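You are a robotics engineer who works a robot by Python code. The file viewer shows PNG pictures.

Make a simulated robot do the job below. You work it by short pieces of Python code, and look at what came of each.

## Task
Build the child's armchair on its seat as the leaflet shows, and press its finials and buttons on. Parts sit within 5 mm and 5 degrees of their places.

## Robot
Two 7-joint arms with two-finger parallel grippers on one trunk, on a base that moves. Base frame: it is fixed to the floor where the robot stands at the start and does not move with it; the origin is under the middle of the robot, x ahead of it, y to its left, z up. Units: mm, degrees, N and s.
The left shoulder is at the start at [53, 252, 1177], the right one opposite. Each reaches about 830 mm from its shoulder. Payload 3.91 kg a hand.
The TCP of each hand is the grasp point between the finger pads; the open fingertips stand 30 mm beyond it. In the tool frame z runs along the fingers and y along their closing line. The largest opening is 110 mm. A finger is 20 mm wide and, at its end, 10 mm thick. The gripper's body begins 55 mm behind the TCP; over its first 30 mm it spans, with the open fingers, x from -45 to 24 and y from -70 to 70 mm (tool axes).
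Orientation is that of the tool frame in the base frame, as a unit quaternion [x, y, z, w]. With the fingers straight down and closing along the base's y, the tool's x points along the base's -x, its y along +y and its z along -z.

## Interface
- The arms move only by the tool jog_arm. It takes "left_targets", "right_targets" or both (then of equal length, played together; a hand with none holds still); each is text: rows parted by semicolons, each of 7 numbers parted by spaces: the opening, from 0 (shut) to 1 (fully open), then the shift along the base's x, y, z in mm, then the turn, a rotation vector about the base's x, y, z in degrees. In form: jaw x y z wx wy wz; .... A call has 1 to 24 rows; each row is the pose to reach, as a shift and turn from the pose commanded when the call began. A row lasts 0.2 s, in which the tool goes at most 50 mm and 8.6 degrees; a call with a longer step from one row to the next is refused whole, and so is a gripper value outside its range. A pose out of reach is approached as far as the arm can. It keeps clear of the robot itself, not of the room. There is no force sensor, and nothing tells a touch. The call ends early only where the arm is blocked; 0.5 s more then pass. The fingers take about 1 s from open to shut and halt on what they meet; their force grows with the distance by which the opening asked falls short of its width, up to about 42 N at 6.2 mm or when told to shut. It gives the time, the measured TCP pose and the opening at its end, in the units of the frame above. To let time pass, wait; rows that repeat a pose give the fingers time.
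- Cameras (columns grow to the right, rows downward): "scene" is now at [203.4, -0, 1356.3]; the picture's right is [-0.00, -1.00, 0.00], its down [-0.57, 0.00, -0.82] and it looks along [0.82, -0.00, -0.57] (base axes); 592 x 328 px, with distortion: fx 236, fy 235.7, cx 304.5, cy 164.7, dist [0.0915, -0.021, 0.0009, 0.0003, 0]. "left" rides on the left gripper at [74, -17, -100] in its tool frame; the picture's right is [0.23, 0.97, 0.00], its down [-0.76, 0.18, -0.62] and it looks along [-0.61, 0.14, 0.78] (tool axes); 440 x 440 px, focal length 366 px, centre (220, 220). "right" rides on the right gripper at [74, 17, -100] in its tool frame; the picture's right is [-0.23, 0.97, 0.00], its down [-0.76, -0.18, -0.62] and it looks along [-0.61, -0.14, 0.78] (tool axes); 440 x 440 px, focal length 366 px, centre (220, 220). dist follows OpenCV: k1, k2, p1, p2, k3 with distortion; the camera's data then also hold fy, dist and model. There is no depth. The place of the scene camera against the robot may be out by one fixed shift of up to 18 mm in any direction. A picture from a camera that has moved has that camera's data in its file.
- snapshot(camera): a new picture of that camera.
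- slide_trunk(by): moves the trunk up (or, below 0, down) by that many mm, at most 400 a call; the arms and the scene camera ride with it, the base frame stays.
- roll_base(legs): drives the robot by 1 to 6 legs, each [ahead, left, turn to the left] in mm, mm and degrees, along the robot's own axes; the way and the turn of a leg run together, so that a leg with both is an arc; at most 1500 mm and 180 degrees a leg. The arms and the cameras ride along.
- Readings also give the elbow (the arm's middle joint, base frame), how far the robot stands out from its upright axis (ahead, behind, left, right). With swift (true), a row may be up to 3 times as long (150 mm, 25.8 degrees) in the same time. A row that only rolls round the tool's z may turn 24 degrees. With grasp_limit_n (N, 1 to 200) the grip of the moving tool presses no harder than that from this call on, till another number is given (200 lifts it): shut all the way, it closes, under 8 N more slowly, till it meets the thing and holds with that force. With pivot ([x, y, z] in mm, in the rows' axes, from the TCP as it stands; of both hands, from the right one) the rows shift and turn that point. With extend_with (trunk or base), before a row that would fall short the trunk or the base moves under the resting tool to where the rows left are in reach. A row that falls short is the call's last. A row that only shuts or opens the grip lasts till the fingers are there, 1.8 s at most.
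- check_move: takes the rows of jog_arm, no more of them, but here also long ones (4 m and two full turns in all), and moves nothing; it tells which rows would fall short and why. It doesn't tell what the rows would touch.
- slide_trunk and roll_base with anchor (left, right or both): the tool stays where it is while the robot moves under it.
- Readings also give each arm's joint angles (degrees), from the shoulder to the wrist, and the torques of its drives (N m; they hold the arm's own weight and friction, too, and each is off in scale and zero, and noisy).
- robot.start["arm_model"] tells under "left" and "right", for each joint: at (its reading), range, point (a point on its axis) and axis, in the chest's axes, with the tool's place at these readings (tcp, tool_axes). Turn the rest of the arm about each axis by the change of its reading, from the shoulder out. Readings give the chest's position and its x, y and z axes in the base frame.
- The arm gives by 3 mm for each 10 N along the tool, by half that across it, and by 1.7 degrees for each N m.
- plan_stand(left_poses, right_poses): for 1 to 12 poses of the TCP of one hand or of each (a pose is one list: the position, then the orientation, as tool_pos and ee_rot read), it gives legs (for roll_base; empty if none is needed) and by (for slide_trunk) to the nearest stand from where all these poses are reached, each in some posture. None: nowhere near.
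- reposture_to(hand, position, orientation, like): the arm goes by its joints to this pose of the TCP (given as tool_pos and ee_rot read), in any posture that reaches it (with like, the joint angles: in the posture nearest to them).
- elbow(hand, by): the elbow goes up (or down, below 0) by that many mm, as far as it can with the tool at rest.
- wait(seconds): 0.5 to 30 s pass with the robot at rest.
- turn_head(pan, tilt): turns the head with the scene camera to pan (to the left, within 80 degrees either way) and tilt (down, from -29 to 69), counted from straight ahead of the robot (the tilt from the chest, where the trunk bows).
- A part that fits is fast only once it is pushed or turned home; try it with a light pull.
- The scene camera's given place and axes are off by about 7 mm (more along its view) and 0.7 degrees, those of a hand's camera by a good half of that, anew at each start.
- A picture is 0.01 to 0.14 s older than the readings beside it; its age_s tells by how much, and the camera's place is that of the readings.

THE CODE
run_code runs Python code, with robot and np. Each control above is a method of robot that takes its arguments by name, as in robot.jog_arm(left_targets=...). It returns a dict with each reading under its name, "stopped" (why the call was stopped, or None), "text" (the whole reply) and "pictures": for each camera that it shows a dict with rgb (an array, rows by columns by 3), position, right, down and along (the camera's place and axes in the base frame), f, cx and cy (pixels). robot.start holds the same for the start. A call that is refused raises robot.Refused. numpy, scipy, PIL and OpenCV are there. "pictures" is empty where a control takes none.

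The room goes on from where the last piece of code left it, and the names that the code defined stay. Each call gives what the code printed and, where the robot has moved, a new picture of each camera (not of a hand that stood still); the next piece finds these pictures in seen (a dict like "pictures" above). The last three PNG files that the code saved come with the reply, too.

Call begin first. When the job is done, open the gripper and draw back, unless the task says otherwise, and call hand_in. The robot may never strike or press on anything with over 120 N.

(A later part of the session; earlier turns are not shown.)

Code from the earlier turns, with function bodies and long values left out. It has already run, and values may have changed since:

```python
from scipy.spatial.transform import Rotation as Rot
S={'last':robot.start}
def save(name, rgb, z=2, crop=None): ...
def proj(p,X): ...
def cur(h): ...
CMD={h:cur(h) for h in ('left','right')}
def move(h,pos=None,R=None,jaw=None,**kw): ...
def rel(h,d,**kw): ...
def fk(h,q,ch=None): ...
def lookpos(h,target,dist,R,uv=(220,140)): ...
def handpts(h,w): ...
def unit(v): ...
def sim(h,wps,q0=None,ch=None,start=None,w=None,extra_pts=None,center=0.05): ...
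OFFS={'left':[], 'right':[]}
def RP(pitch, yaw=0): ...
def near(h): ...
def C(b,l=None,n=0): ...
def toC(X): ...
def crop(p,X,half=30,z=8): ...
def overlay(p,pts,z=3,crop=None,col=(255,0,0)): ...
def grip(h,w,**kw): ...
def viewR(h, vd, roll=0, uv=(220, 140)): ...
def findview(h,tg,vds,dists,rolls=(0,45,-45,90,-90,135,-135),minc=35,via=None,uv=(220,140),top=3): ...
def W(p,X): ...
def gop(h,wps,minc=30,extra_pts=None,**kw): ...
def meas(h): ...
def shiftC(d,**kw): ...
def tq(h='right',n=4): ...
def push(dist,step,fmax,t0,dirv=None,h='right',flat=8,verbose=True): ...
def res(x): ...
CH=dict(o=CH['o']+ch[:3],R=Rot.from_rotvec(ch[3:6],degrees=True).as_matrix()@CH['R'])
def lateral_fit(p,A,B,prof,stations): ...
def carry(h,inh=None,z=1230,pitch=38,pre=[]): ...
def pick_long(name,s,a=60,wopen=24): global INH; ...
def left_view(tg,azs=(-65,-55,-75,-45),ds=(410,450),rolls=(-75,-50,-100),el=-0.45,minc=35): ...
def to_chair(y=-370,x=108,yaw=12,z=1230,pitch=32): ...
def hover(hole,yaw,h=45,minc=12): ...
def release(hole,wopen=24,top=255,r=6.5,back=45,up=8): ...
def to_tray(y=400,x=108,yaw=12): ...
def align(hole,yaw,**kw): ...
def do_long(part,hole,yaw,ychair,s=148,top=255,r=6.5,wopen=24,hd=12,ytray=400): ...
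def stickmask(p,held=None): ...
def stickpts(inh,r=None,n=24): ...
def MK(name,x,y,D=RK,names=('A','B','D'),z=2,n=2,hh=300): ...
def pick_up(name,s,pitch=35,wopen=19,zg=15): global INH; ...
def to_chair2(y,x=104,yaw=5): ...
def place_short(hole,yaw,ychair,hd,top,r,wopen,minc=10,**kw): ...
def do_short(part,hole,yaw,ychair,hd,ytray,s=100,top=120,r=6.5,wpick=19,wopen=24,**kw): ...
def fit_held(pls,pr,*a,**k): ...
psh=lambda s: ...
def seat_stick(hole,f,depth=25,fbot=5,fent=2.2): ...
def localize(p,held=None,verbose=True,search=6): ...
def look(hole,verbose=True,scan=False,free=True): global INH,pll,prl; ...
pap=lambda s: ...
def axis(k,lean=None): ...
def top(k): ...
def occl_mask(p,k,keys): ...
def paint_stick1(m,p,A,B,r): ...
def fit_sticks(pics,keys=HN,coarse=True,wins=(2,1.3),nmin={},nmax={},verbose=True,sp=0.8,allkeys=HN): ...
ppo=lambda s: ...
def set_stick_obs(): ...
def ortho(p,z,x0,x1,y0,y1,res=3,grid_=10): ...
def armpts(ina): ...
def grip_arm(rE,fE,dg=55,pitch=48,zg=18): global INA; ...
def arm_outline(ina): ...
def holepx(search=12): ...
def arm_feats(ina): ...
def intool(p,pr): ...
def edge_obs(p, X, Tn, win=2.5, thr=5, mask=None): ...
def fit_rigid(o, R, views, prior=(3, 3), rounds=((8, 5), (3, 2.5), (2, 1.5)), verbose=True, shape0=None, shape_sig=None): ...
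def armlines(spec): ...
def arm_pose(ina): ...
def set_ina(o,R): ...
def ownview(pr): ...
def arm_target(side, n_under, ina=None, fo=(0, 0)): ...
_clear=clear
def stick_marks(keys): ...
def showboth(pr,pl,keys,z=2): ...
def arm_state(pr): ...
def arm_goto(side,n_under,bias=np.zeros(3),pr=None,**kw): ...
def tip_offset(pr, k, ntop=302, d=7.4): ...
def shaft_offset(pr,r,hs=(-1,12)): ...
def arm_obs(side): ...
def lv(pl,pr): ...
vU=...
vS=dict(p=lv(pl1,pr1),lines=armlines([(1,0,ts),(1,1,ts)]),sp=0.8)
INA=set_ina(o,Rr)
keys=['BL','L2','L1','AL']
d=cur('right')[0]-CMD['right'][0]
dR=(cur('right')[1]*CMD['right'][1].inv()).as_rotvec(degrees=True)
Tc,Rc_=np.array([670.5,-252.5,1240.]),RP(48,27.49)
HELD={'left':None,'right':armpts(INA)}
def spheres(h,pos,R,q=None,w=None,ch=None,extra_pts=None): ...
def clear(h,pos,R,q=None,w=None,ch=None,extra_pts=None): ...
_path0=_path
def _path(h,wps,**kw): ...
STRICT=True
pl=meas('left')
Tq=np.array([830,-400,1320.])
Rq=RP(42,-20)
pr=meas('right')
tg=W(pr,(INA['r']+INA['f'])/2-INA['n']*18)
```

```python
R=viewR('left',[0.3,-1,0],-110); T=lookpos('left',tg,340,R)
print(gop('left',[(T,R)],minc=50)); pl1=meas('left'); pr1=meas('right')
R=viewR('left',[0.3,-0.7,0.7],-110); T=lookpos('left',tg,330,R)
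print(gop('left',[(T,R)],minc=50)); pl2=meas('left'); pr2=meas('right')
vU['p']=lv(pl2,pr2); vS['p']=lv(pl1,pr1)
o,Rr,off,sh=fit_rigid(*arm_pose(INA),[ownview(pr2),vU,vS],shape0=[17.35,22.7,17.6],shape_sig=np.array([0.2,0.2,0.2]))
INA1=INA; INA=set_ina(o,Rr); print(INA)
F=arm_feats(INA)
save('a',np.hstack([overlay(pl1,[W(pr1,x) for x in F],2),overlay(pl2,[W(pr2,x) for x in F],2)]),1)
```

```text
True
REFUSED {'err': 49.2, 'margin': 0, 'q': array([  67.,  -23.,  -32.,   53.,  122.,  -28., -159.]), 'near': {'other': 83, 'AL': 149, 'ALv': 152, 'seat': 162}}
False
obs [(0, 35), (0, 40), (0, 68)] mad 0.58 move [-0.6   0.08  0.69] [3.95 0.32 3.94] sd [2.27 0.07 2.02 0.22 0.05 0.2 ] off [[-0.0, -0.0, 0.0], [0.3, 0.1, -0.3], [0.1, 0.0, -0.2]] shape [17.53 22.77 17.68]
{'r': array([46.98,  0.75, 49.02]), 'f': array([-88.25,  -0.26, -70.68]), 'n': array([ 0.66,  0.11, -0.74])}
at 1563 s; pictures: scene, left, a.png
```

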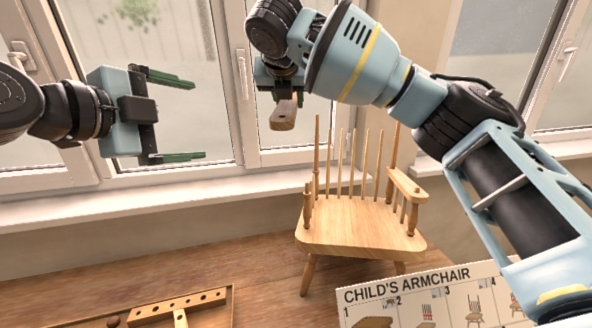

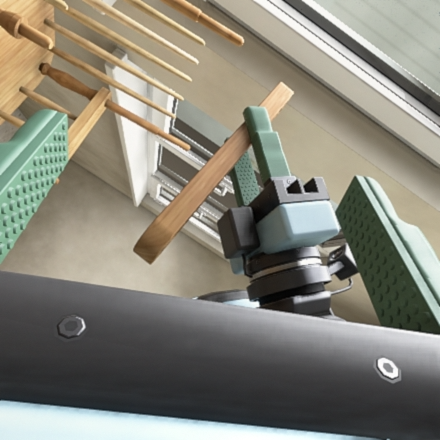

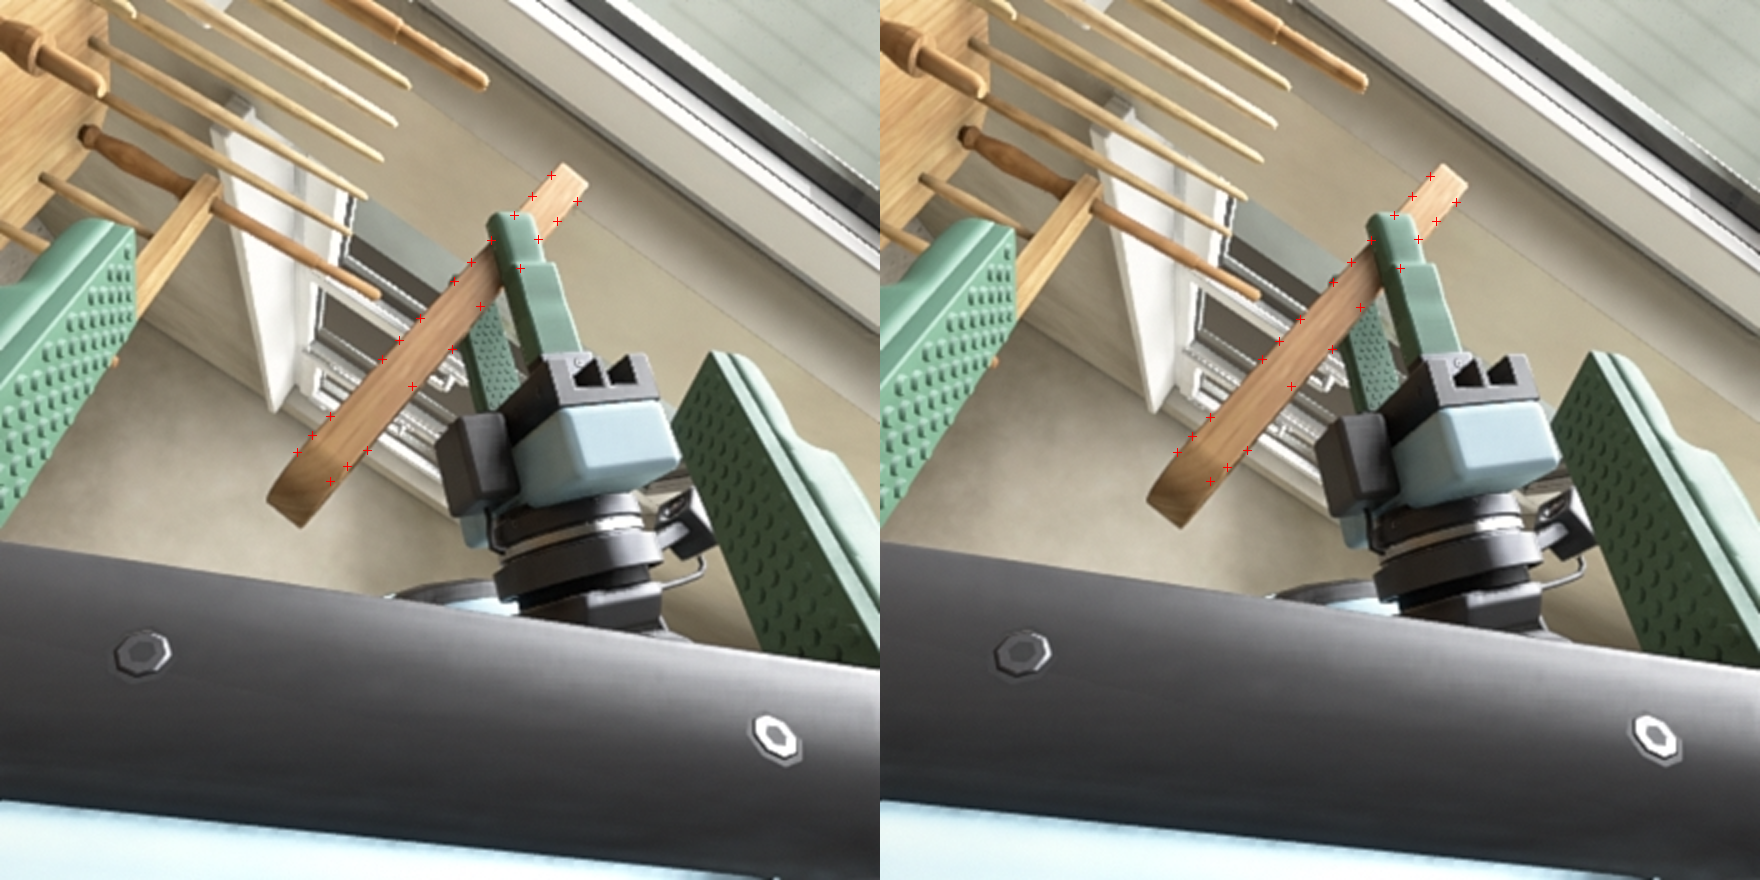

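```python
INA=INA1
o1=findview('left',tg,[[0.3,-0.7,0.7],[0.5,-0.6,0.7],[0.5,-0.7,0.55],[0.3,-0.8,0.55]],[300,330],rolls=(-120,-100,-80,-60))
_,T,R,_,_=o1[0]
ok=gop('left',[(T,R)],minc=50); print(ok); pl2=meas('left'); pr2=meas('right')
vU['p']=lv(pl2,pr2)
ov=ownview(pr2); ov['minfrac']=0.4
o,Rr,off,sh=fit_rigid(*arm_pose(INA),[ov,vU,vS],prior=(1.5,1),shape0=[17.35,22.7,17.6],shape_sig=np.array([0.2,0.2,0.2]))
INA2=set_ina(o,Rr); print(INA2)
F=arm_feats(INA2)
save('a',np.hstack([overlay(pr2,[W(pr2,x) for x in F],2),overlay(pl2,[W(pr2,x) for x in F],2)]),1)
```

```text
[ 687. -252. 1197.] (array([ 0.5 , -0.7 ,  0.55]), 330, -120) {'err': 0.0, 'margin': 9, 'q': array([ 72., -14., -51.,  79.,  31., -16., -45.]), 'near': {'other': 82, 'AL': 182, 'leaf': 186, 'ALv': 187}}
[ 702. -272. 1213.] (array([ 0.5 , -0.7 ,  0.55]), 300, -120) {'err': 0.0, 'margin': 5, 'q': array([ 75., -18., -52.,  73.,  30., -15., -43.]), 'near': {'other': 74, 'AL': 165, 'ALv': 174, 'leaf': 187}}
[ 728. -225. 1196.] (array([ 0.3 , -0.8 ,  0.55]), 330, -120) {'err': 0.0, 'margin': 5, 'q': array([  79.,  -18.,  -40.,   56.,  108.,  -31., -121.]), 'near': {'other': 85, 'AL': 187, 'ALv': 192, 'seat': 206}}
True
obs [(1, 34), (4, 39), (0, 68)] mad 0.56 move [ 0.26 -0.1  -0.33] [-0.49  0.06 -0.17] sd [0.1  0.06 0.48 0.38 0.05 0.34] off [[0.0, -0.0, 0.0], [-0.0, -0.2, -1.2], [-0.2, 0.3, 0.2]] shape [17.4  22.62 17.7 ]
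{'r': array([47.85,  0.56, 48.  ]), 'f': array([-86.88,  -0.09, -72.26]), 'n': array([ 0.67,  0.  , -0.75])}
at 1565 s; pictures: scene, left, a.png
```

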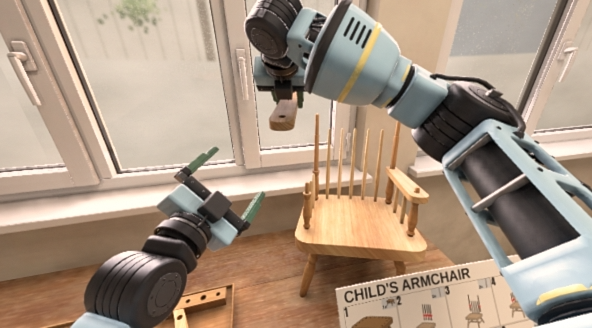

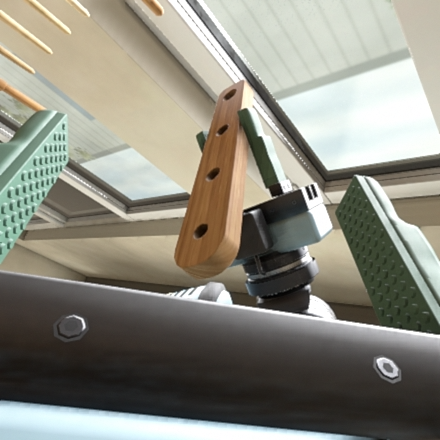

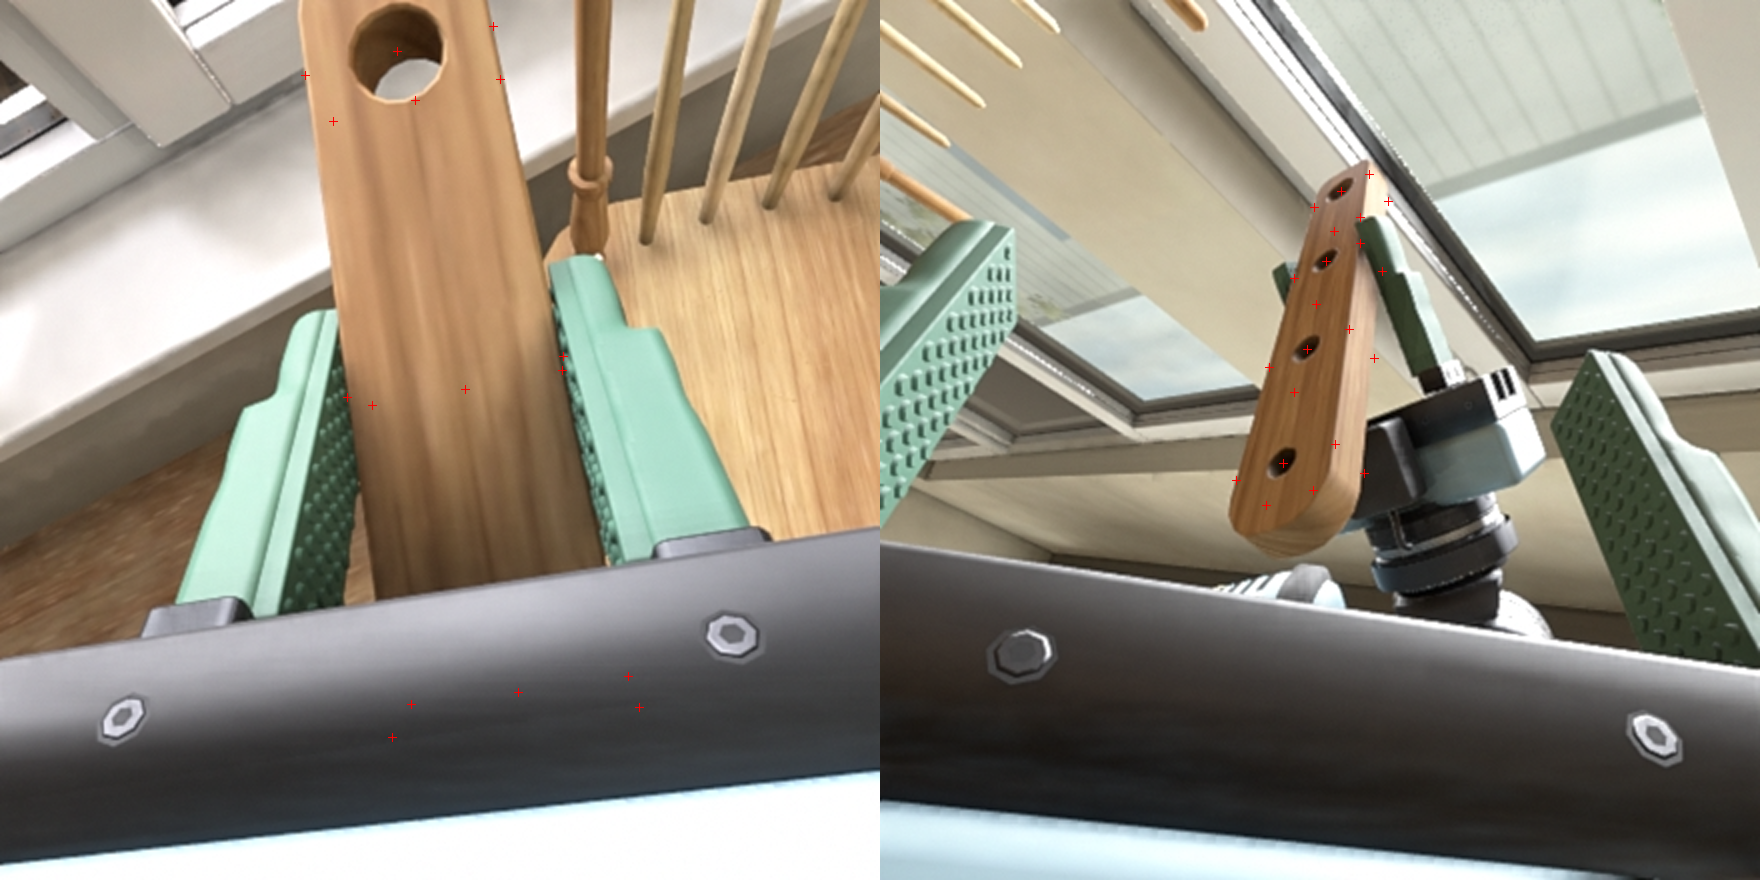

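```python
INA={k:0.35*INA1[k]+0.65*INA2[k] for k in INA1}; INA['n']=unit(INA['n']); HELD['right']=armpts(INA)
T1,R1=arm_target('L',317)
print(gop('right',[(T1+[-40,15,20],R1),(T1,R1)],extra_pts=armpts(INA),minc=8,step=25))
tg=C(-90,132,165)
vds=[[np.cos(np.radians(a)),np.sin(np.radians(a)),e] for a in (-50,-60,-70) for e in (-0.05,-0.2)]
o1=findview('left',tg,vds,[400,440],rolls=(-100,-80,-60,-30),minc=50,top=6)
```

```text
True
[ 767. -191. 1129.] (array([ 0.34, -0.94, -0.05]), 440, -80) {'err': 0.0, 'margin': 11, 'q': array([ 111.,  -10., -110.,   46.,   42.,   19.,  -39.]), 'near': {'seat': 180, 'AL': 181, 'ALv': 183, 'leaf': 189}}
[ 770. -195. 1168.] (array([ 0.34, -0.94, -0.2 ]), 440, -60) {'err': 0.0, 'margin': 11, 'q': array([ 113.,  -11., -105.,   45.,   29.,   19.,  -48.]), 'near': {'AL': 182, 'ALv': 185, 'leaf': 189, 'seat': 193}}
[ 721. -218. 1138.] (array([ 0.5 , -0.87, -0.05]), 440, -100) {'err': 0.0, 'margin': 10, 'q': array([ 96.,  -4., -75.,  71.,  51., -25., -61.]), 'near': {'seat': 172, 'AL': 183, 'ALv': 186, 'leaf': 187}}
[ 719. -218. 1129.] (array([ 0.5 , -0.87, -0.05]), 440, -80) {'err': 0.0, 'margin': 10, 'q': array([ 91.,  -4., -75.,  73.,  29., -18., -62.]), 'near': {'seat': 170, 'AL': 182, 'leaf': 184, 'ALv': 184}}
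[ 720. -217. 1121.] (array([ 0.5 , -0.87, -0.05]), 440, -60) {'err': 0.0, 'margin': 10, 'q': array([ 84.,  -5., -71.,  70.,  10.,  -8., -70.]), 'near': {'seat': 171, 'AL': 181, 'leaf': 182, 'ALv': 182}}
[ 724. -224. 1184.] (array([ 0.5 , -0.87, -0.2 ]), 440, -100) {'err': 0.0, 'margin': 10, 'q': array([106.,  -7., -76.,  67.,  64., -34., -67.]), 'near': {'other': 183, 'AL': 184, 'ALv': 188, 'leaf': 191}}
at 1567 s; pictures: scene, right
```

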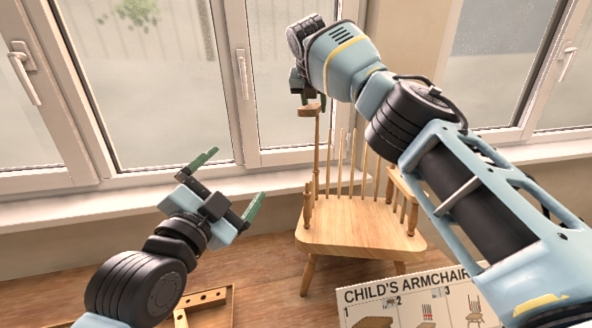

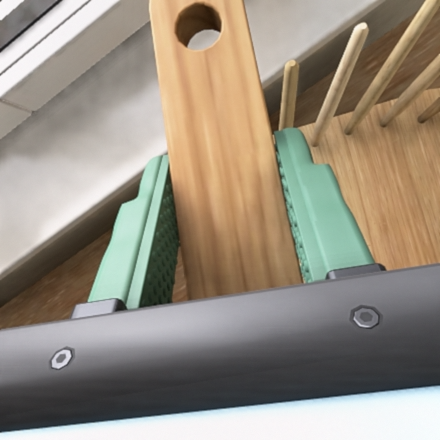

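```python
R=viewR('left',[0.5,-0.87,-0.05],-80); T=lookpos('left',tg,420,R)
print(gop('left',[(T,R)],minc=50))
arm_goto('L',306,bias=np.array([0.4,1.3,0]))
pr=meas('right'); pl=meas('left'); print(arm_state(pr),toC(top('BL')))
save('a',showboth(pr,pl,keys+['S1','S2','S3']),1)
pls=fit_sticks([pl],keys=['BL'],coarse=False) if False else None
Xh=W(pr,INA['r']-INA['n']*18)
im=overlay(pl,[Xh,top('BL'),W(pr,INA['r'])],8); u=proj(pl,top('BL')).astype(int); save('b',im[max(0,u[1]-40)*8:(u[1]+40)*8,(u[0]-50)*8:(u[0]+50)*8],1)
```

```text
True
(array([  3.31, 123.38, 305.22]), array([-176.67,  138.4 ,  306.2 ]), array([0.32, 0.09])) [  3.89 125.63 301.98]
at 1572 s; pictures: scene, right, left, a.png, b.png
```

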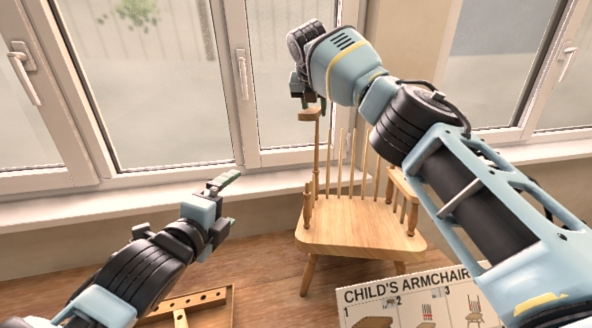

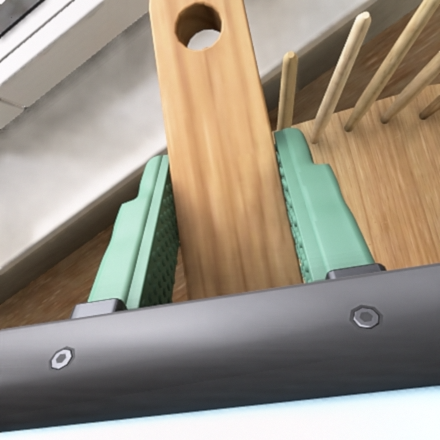

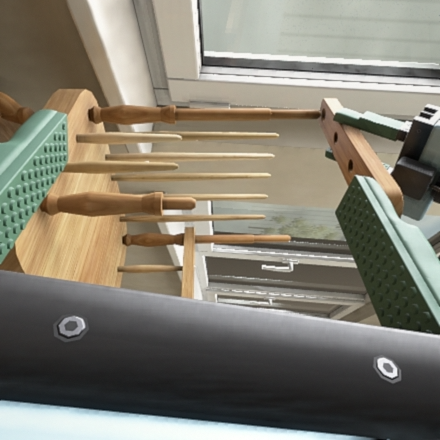

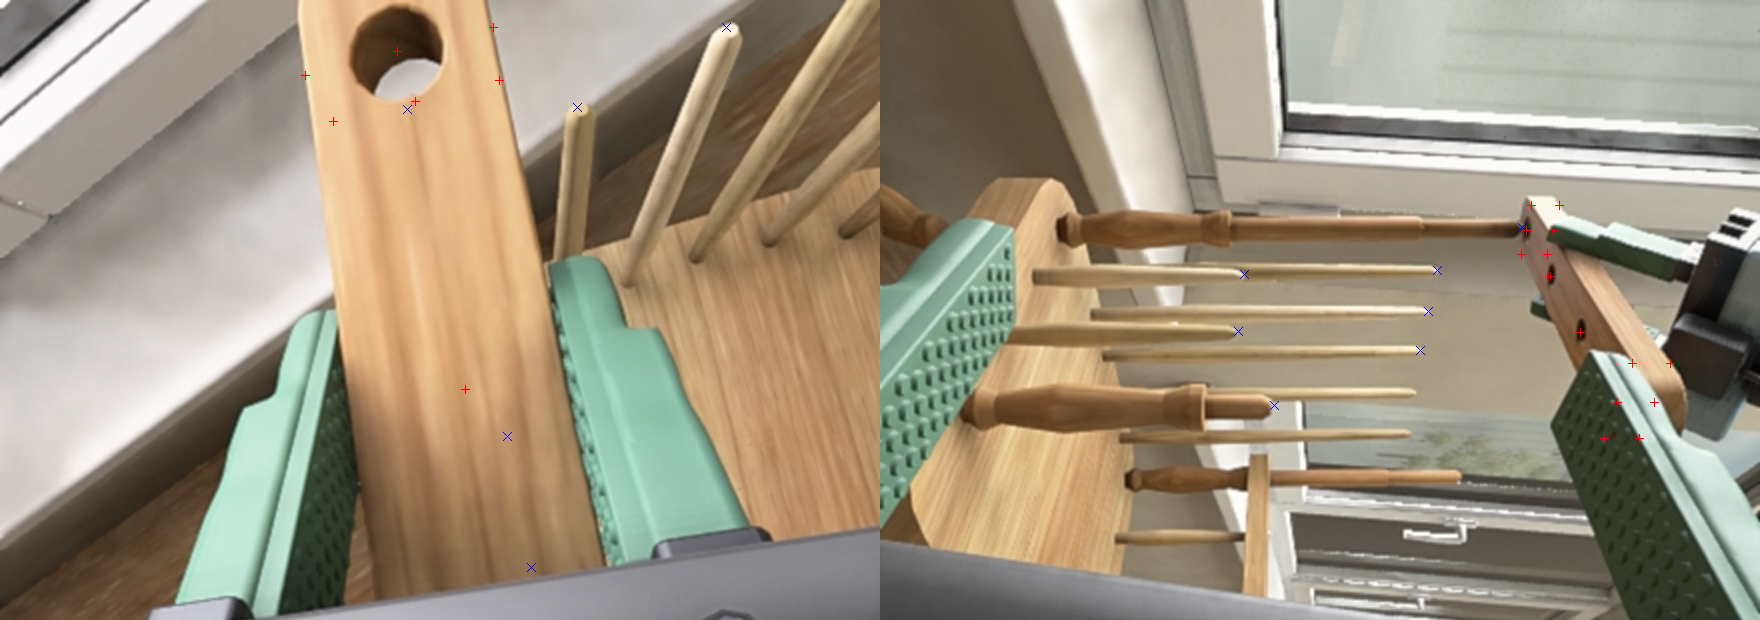

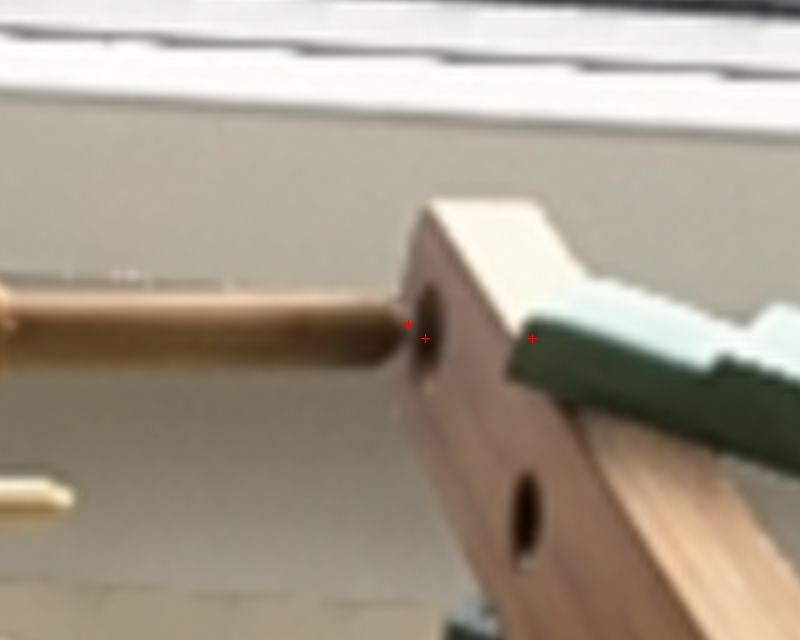

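```python
A_,B_=axis('BL'); pdir=-unit(B_-A_)
t0=tq(n=3); d,F=push(22,2,2.5,t0,dirv=pdir,flat=3)
pr=meas('right'); print(arm_state(pr))
try: print(tip_offset(pr,'BL'))
except Exception as e: print('tip fail',e)
save('a',crop(pr,W(pr,INA['r']),45,8),1)
```

```text
(2, [0.1, -0.2, -0.2], -0.9)
(4, [0.1, 0.1, -0.1], 1.3)
(6, [0.4, -0.3, -0.4], -1.5)
(8, [-0.2, -0.4, 0.1], -0.6)
(10, [0.3, 0.2, -0.1], -1.4)
(12, [-0.2, 0.0, -0.0], -1.1)
(14, [-0.2, 0.1, -0.0], -0.8)
(16, [0.3, 0.3, -0.1], -2.5)
(18, [-0.1, 0.3, -0.1], -0.4)
(20, [-0.1, 0.1, -0.3], -2.1)
(22, [0.2, 0.2, -0.5], -1.5)
(array([  3.65, 124.69, 283.76]), array([-176.35,  139.33,  284.84]), array([0.35, 0.07]))
(array([ 0.02, -0.24,  0.24]), (array([198.84,  24.72]), 1.0, np.float64(-0.02953826768484343)))
at 1586 s; pictures: scene, right, a.png
```

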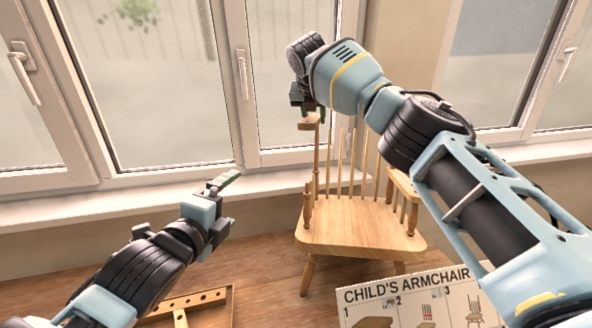

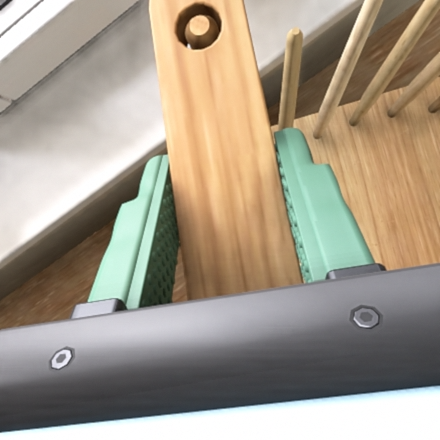

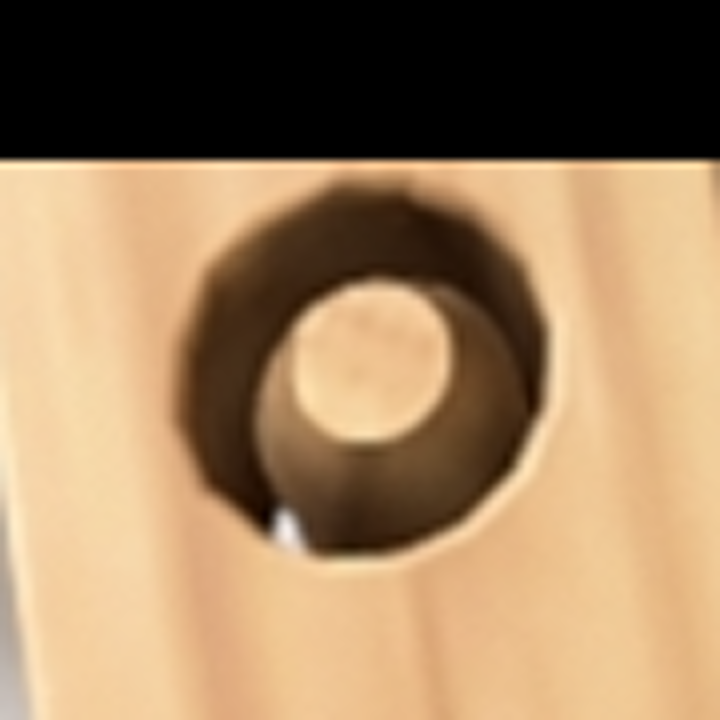

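```python
_,Rt=arm_target('L',284); dR=Rt*pr['R'].inv(); print(dR.as_rotvec(degrees=True)@CH['R'])
hole=W(pr,INA['r']); dp=hole+dR.apply(pr['Tm']-hole)-pr['Tm']
move('right',CMD['right'][0]+dp+CH['R']@[0,-0.2,0],dR*CMD['right'][1],quiet=True)
t0=tq(n=3); d,F=push(42,6,2.5,t0,dirv=pdir,flat=3)
pr=meas('right'); pl=meas('left'); print(arm_state(pr),shaft_offset(pr,6.0))
save('a',np.hstack([crop(pr,W(pr,INA['r']),45,8),crop(pl,W(pr,INA['r']),30,12)]),1)
```

```text
[ 0.07 -0.35  0.11]
(6, [-0.0, 0.1, -0.3], 0.1)
(12, [0.1, -0.0, -0.0], -1.2)
(18, [-0.3, 0.0, 0.1], -1.7)
(24, [0.3, 0.7, -0.2], -1.9)
(30, [0.3, 0.6, -0.1], -1.3)
(36, [0.8, 0.8, -0.6], -2.3)
(42, [0.2, 0.8, -0.6], -1.7)
(array([  3.4 , 124.85, 241.33]), array([-176.59,  139.61,  240.5 ]), array([-0.27, -0.03])) None
at 1598 s; pictures: scene, right, a.png
```

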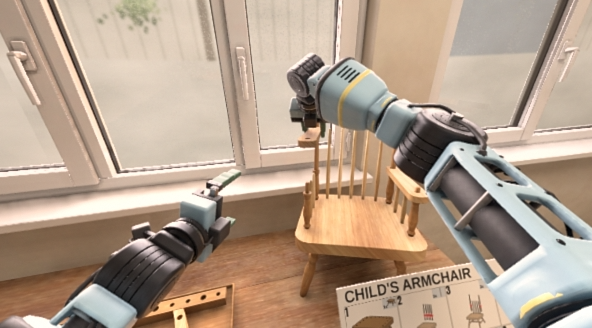

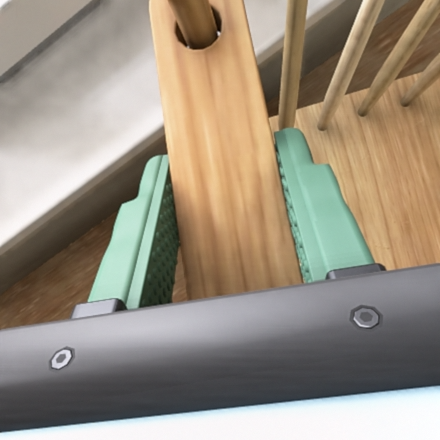

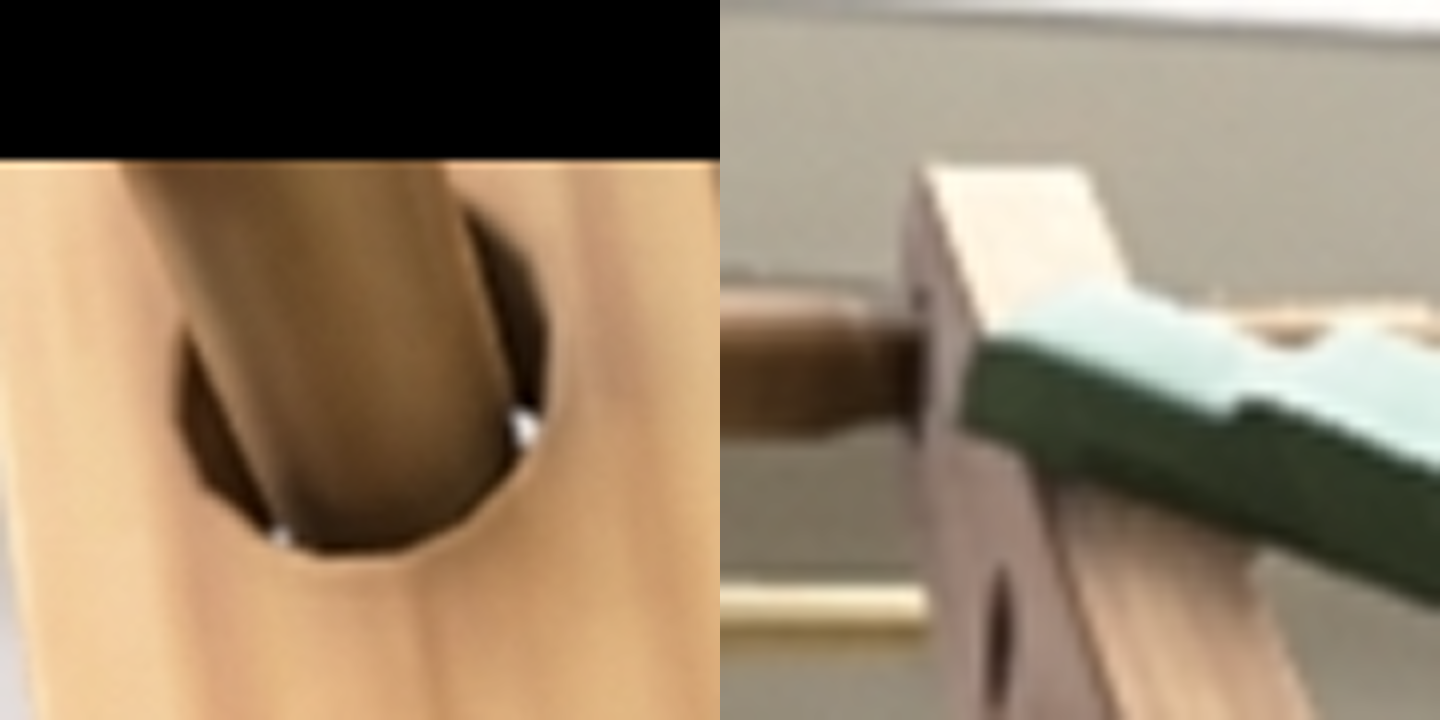

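```python
t0=tq(n=3); d,F=push(14,1,2.5,t0,dirv=pdir,flat=3)
pr=meas('right'); pl=meas('left'); print(arm_state(pr))
save('a',np.hstack([crop(pr,W(pr,INA['r']),45,8),crop(pl,W(pr,INA['r']),30,12)]),1)
```

```text
(1, [0.2, 0.2, -0.1], -1.6)
(2, [-0.3, -0.3, 0.1], -1.0)
(3, [-0.4, 0.0, -0.1], -1.5)
(4, [-0.4, -0.0, -0.1], -1.4)
(5, [-0.6, 0.0, 0.2], -0.5)
(6, [0.4, -0.4, -0.8], -1.2)
(7, [-0.3, -0.3, 0.1], -1.0)
(8, [-0.4, 0.1, 0.1], -2.3)
(9, [-0.5, -0.3, 0.1], -1.7)
(10, [0.5, 0.4, -0.3], -2.6)
(11, [-0.3, 0.2, -0.2], -1.6)
(12, [0.1, 0.1, -0.2], -0.5)
(13, [0.1, -0.1, -0.2], -1.4)
(14, [-0.6, -0.2, 0.3], -0.7)
(array([  3.4 , 124.8 , 228.83]), array([-176.61,  139.43,  227.95]), array([-0.28, -0.03]))
at 1613 s; pictures: scene, right, a.png
```

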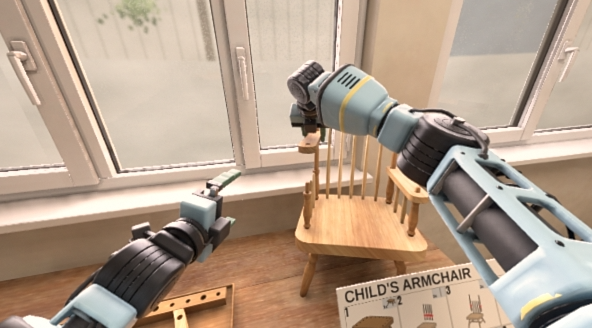

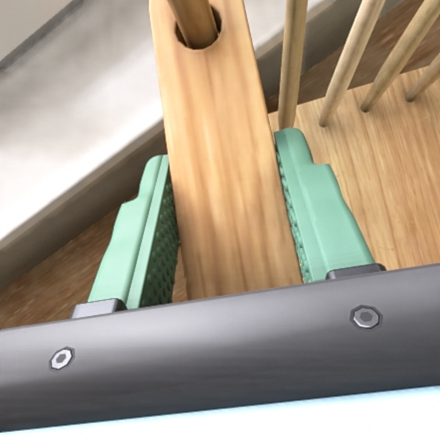

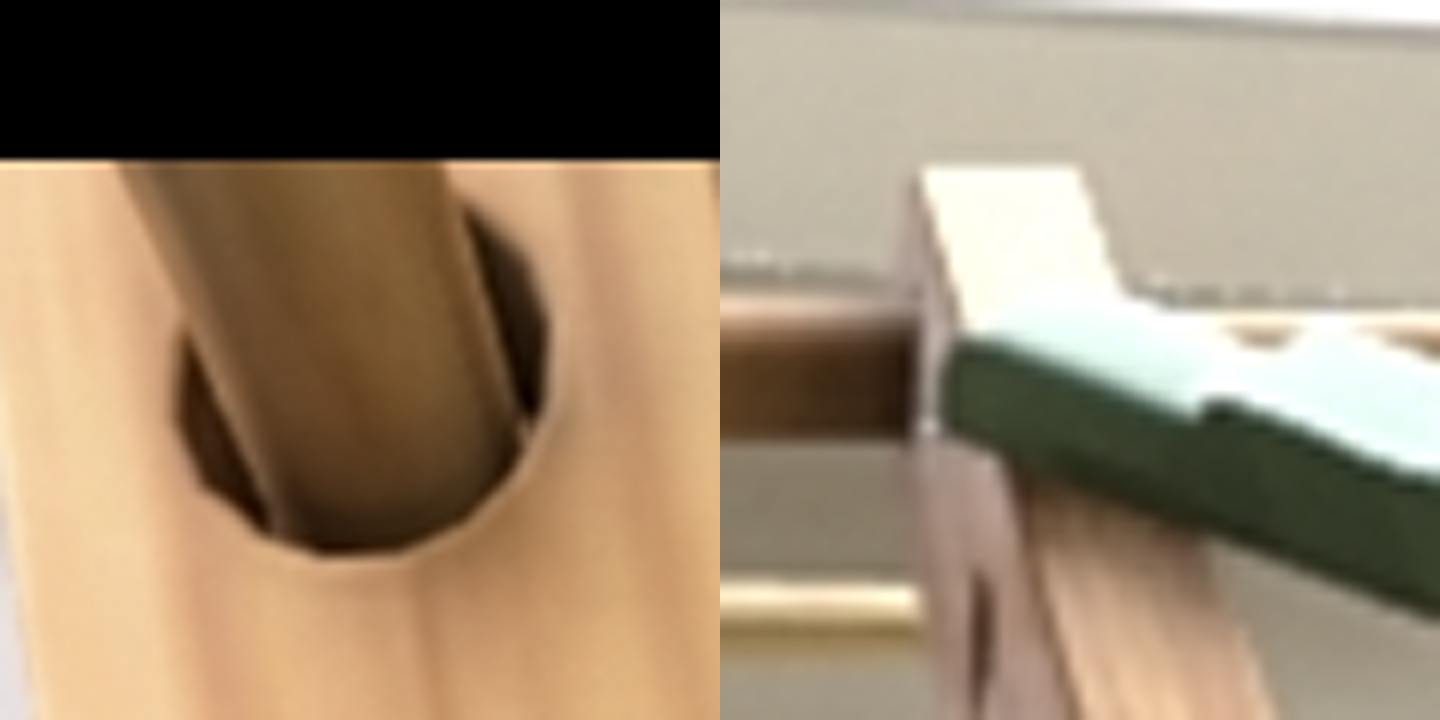

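```python
t0=tq(n=3); d,F=push(79,8,2.5,t0,dirv=CH['R']@[-0.02,0,-1],flat=3)
pr=meas('right'); pl=meas('left'); print(arm_state(pr),[toC(top(k)) for k in ('L2','L1','AL')],shaft_offset(pr,7.6))
save('a',showboth(pr,pl,keys),1)
im=overlay(pl,[W(pr,x) for x in arm_feats(INA)[:4]]+[top(k) for k in ('L2','L1','AL')],7,(140,80,260,250)); save('b',im,1)
```

```text
(8, [0.0, 0.3, -0.2], -0.6)
(16, [0.3, 0.1, -0.3], -2.8)
(24, [0.0, 0.2, -0.3], -1.4)
(32, [0.2, 0.3, -0.1], -2.6)
(40, [-0.1, 0.7, -0.1], -1.0)
(48, [0.3, 0.7, -0.4], -2.0)
(56, [0.5, 1.3, -0.5], -2.4)
(64, [0.2, 1.2, -0.7], -1.1)
(72, [0.4, 0.8, -0.5], -1.6)
(79, [0.0, 1.3, -0.3], 0.6)
(array([  1.64, 123.81, 149.97]), array([-178.37,  138.39,  149.3 ]), array([-0.22, -0.07])) [array([-58.71, 130.34, 121.99]), array([-117.66,  134.91,  121.98]), array([-179.79,  140.24,  142.  ])] None
at 1628 s; pictures: scene, right, a.png, b.png
```

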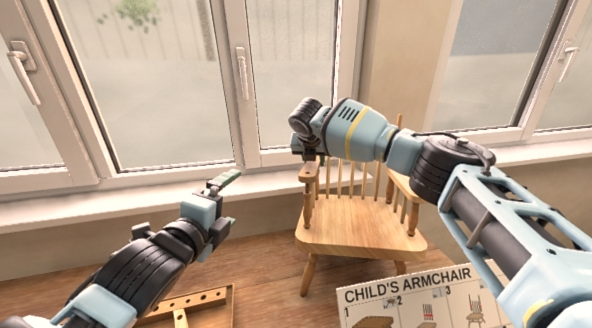

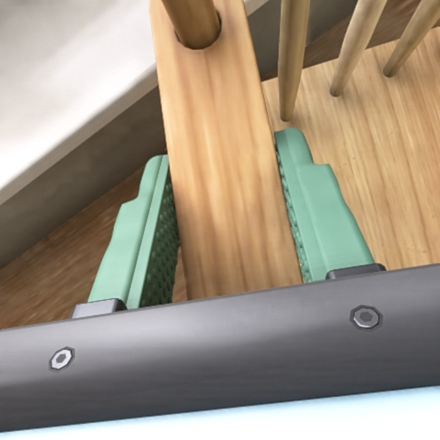

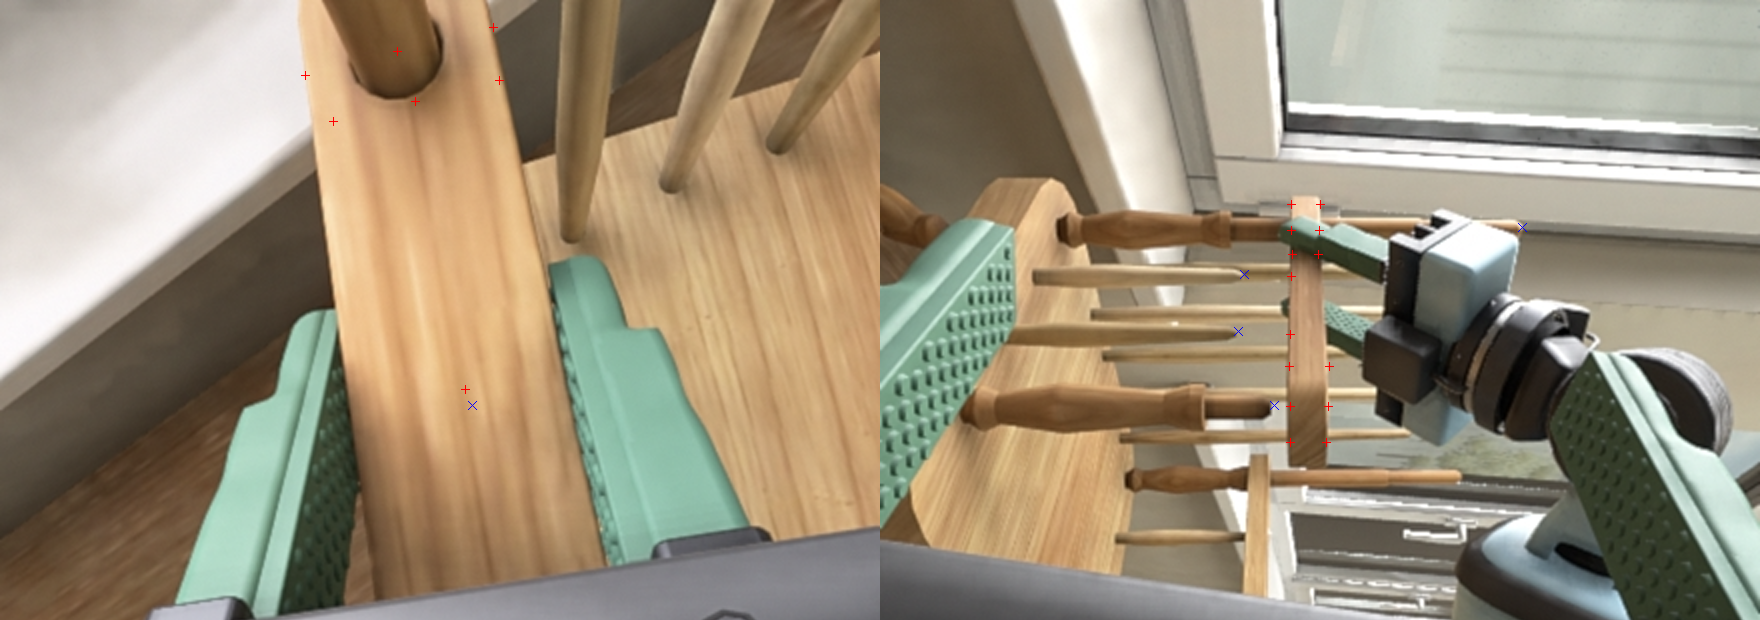

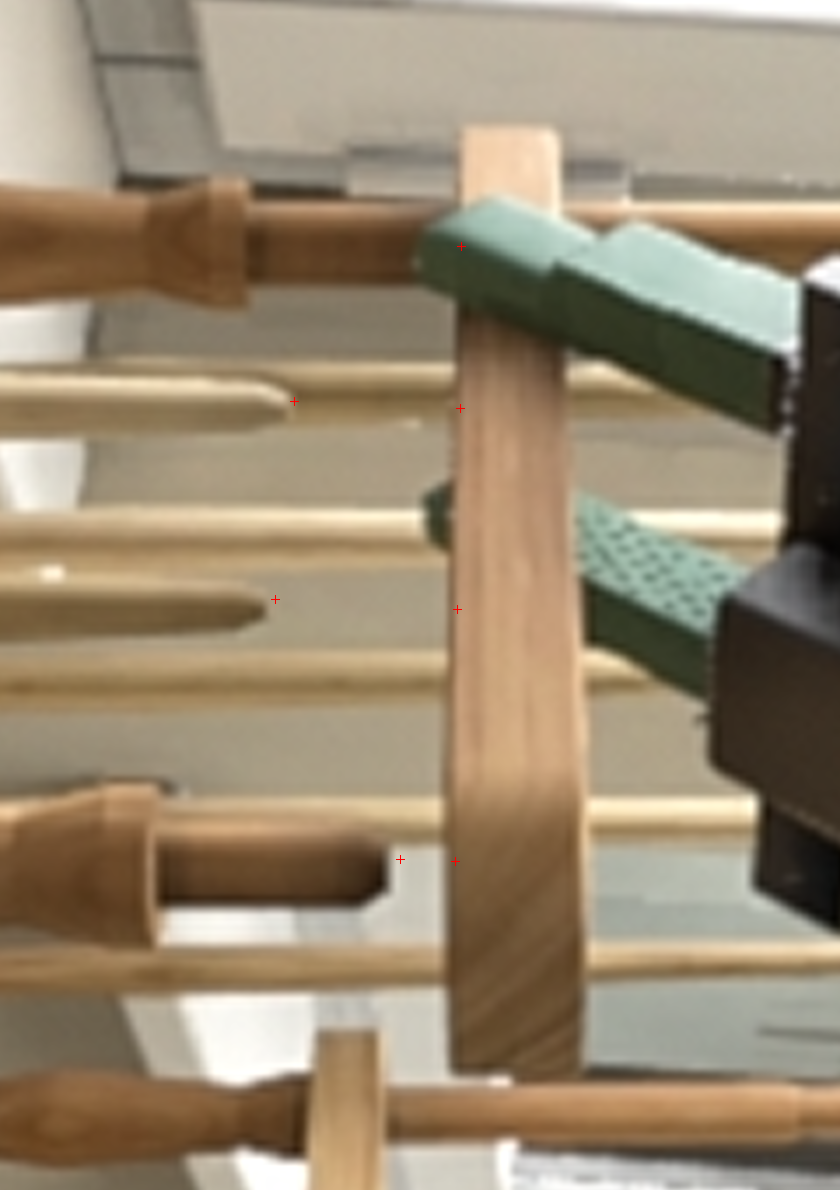

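```python
shiftC([-0.7,0.6,0]); t0=tq(n=3); d,F=push(44,1.5,2.2,t0,dirv=CH['R']@[-0.015,0,-1],flat=3)
pr=meas('right'); pl=meas('left'); print(arm_state(pr))
im=overlay(pl,[W(pr,x) for x in arm_feats(INA)[:4]]+[top(k) for k in ('L2','L1','AL')],7,(120,80,240,250)); save('b',im,1)
```

```text
(1.5, [0.0, 0.3, 0.1], -2.4)
(3.0, [-0.5, 0.2, 0.0], -1.2)
(4.5, [-0.2, -0.0, 0.2], -1.1)
(6.0, [-0.2, 0.3, -0.3], -2.2)
(7.5, [-0.1, -0.2, 0.1], -2.2)
(9.0, [-0.4, 0.3, -0.1], -1.7)
(10.5, [-0.5, 0.2, 0.3], -1.9)
(12.0, [-0.4, 0.2, -0.0], -0.4)
(13.5, [-0.4, 0.0, -0.0], -0.6)
(15.0, [-0.7, -0.2, 0.2], -0.9)
(16.5, [0.0, 0.1, -0.2], -0.5)
(18.0, [-0.6, 0.3, 0.2], -1.8)
(19.5, [-0.4, 0.3, 0.1], -1.2)
(21.0, [-0.2, -0.2, 0.1], -1.8)
(22.5, [-0.4, 0.4, -0.0], -2.5)
(24.0, [-0.4, 0.3, 0.0], -1.7)
(25.5, [-0.4, 0.3, 0.1], -1.0)
(27.0, [-0.2, 0.1, 0.1], -0.3)
(28.5, [-0.4, 0.4, -0.1], -1.6)
(30.0, [-0.3, 0.5, -0.2], -1.9)
(31.5, [-0.3, 0.3, -0.2], -2.3)
(33.0, [-0.3, 0.3, 0.2], -1.8)
(34.5, [-0.4, 0.6, -0.2], -2.0)
(36.0, [0.0, 0.4, -0.3], -0.8)
(37.5, [0.2, 0.8, -0.2], -1.4)
(39.0, [-0.4, 0.8, 1.8], -0.6)
(40.5, [-1.2, 0.5, 5.0], 0.8)
(array([ -1.78, 124.96, 110.13]), array([-181.77,  139.8 ,  110.1 ]), array([-0.01,  0.01]))
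at 1658 s; pictures: scene, right, b.png
```

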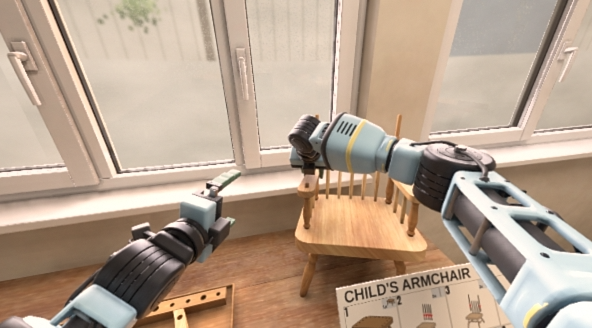

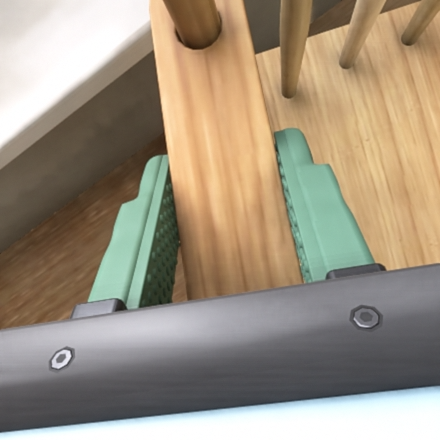

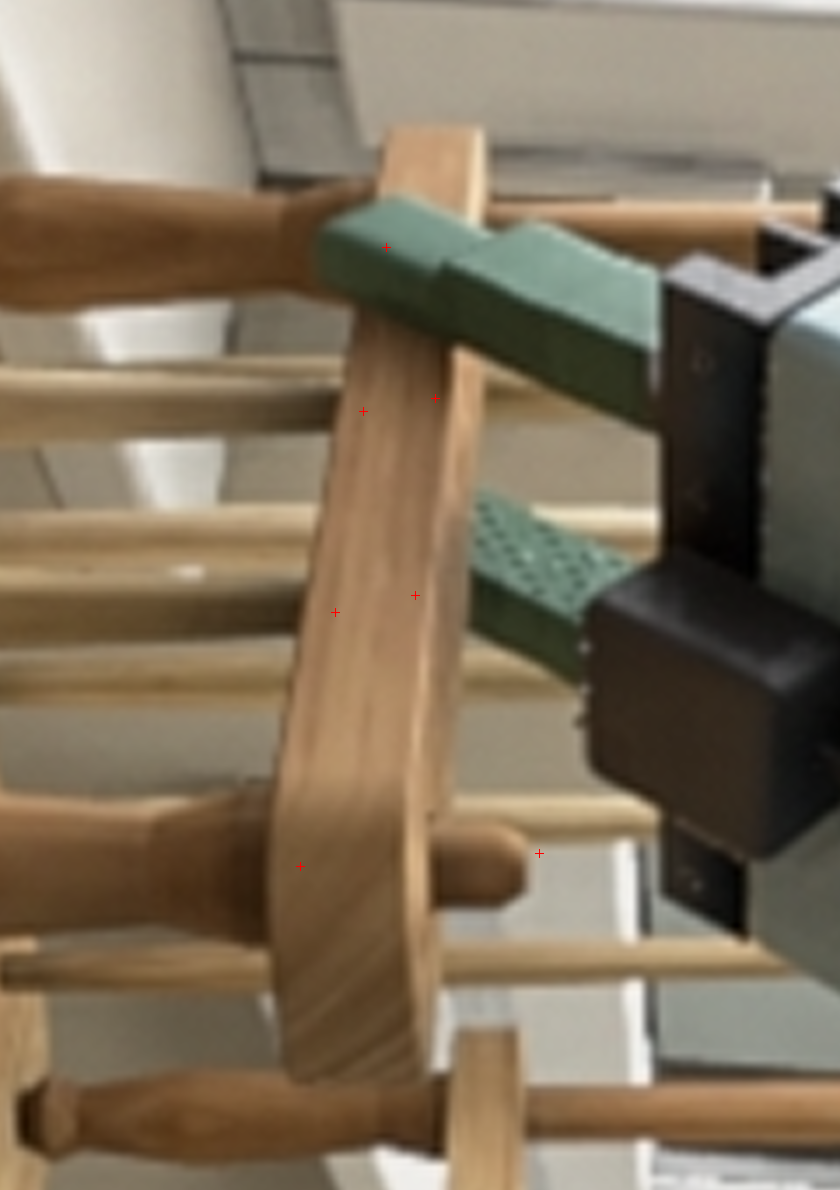

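```python
shiftC([0.6,0,1.8]); print(grip('right',58)); HELD['right']=None
zt=CMD['right'][1].apply([0,0,1]); rel('right',-zt*45,step=12,quiet=True); shiftC([-30,0,70],step=25); arm_obs('L')
pl=meas('left'); save('b',pl['rgb'],3); print(near('right'))
```

```text
57.8
{'armL': 81, 'L1': 90, 'AL': 93}
at 1663 s; pictures: scene, right, b.png
```

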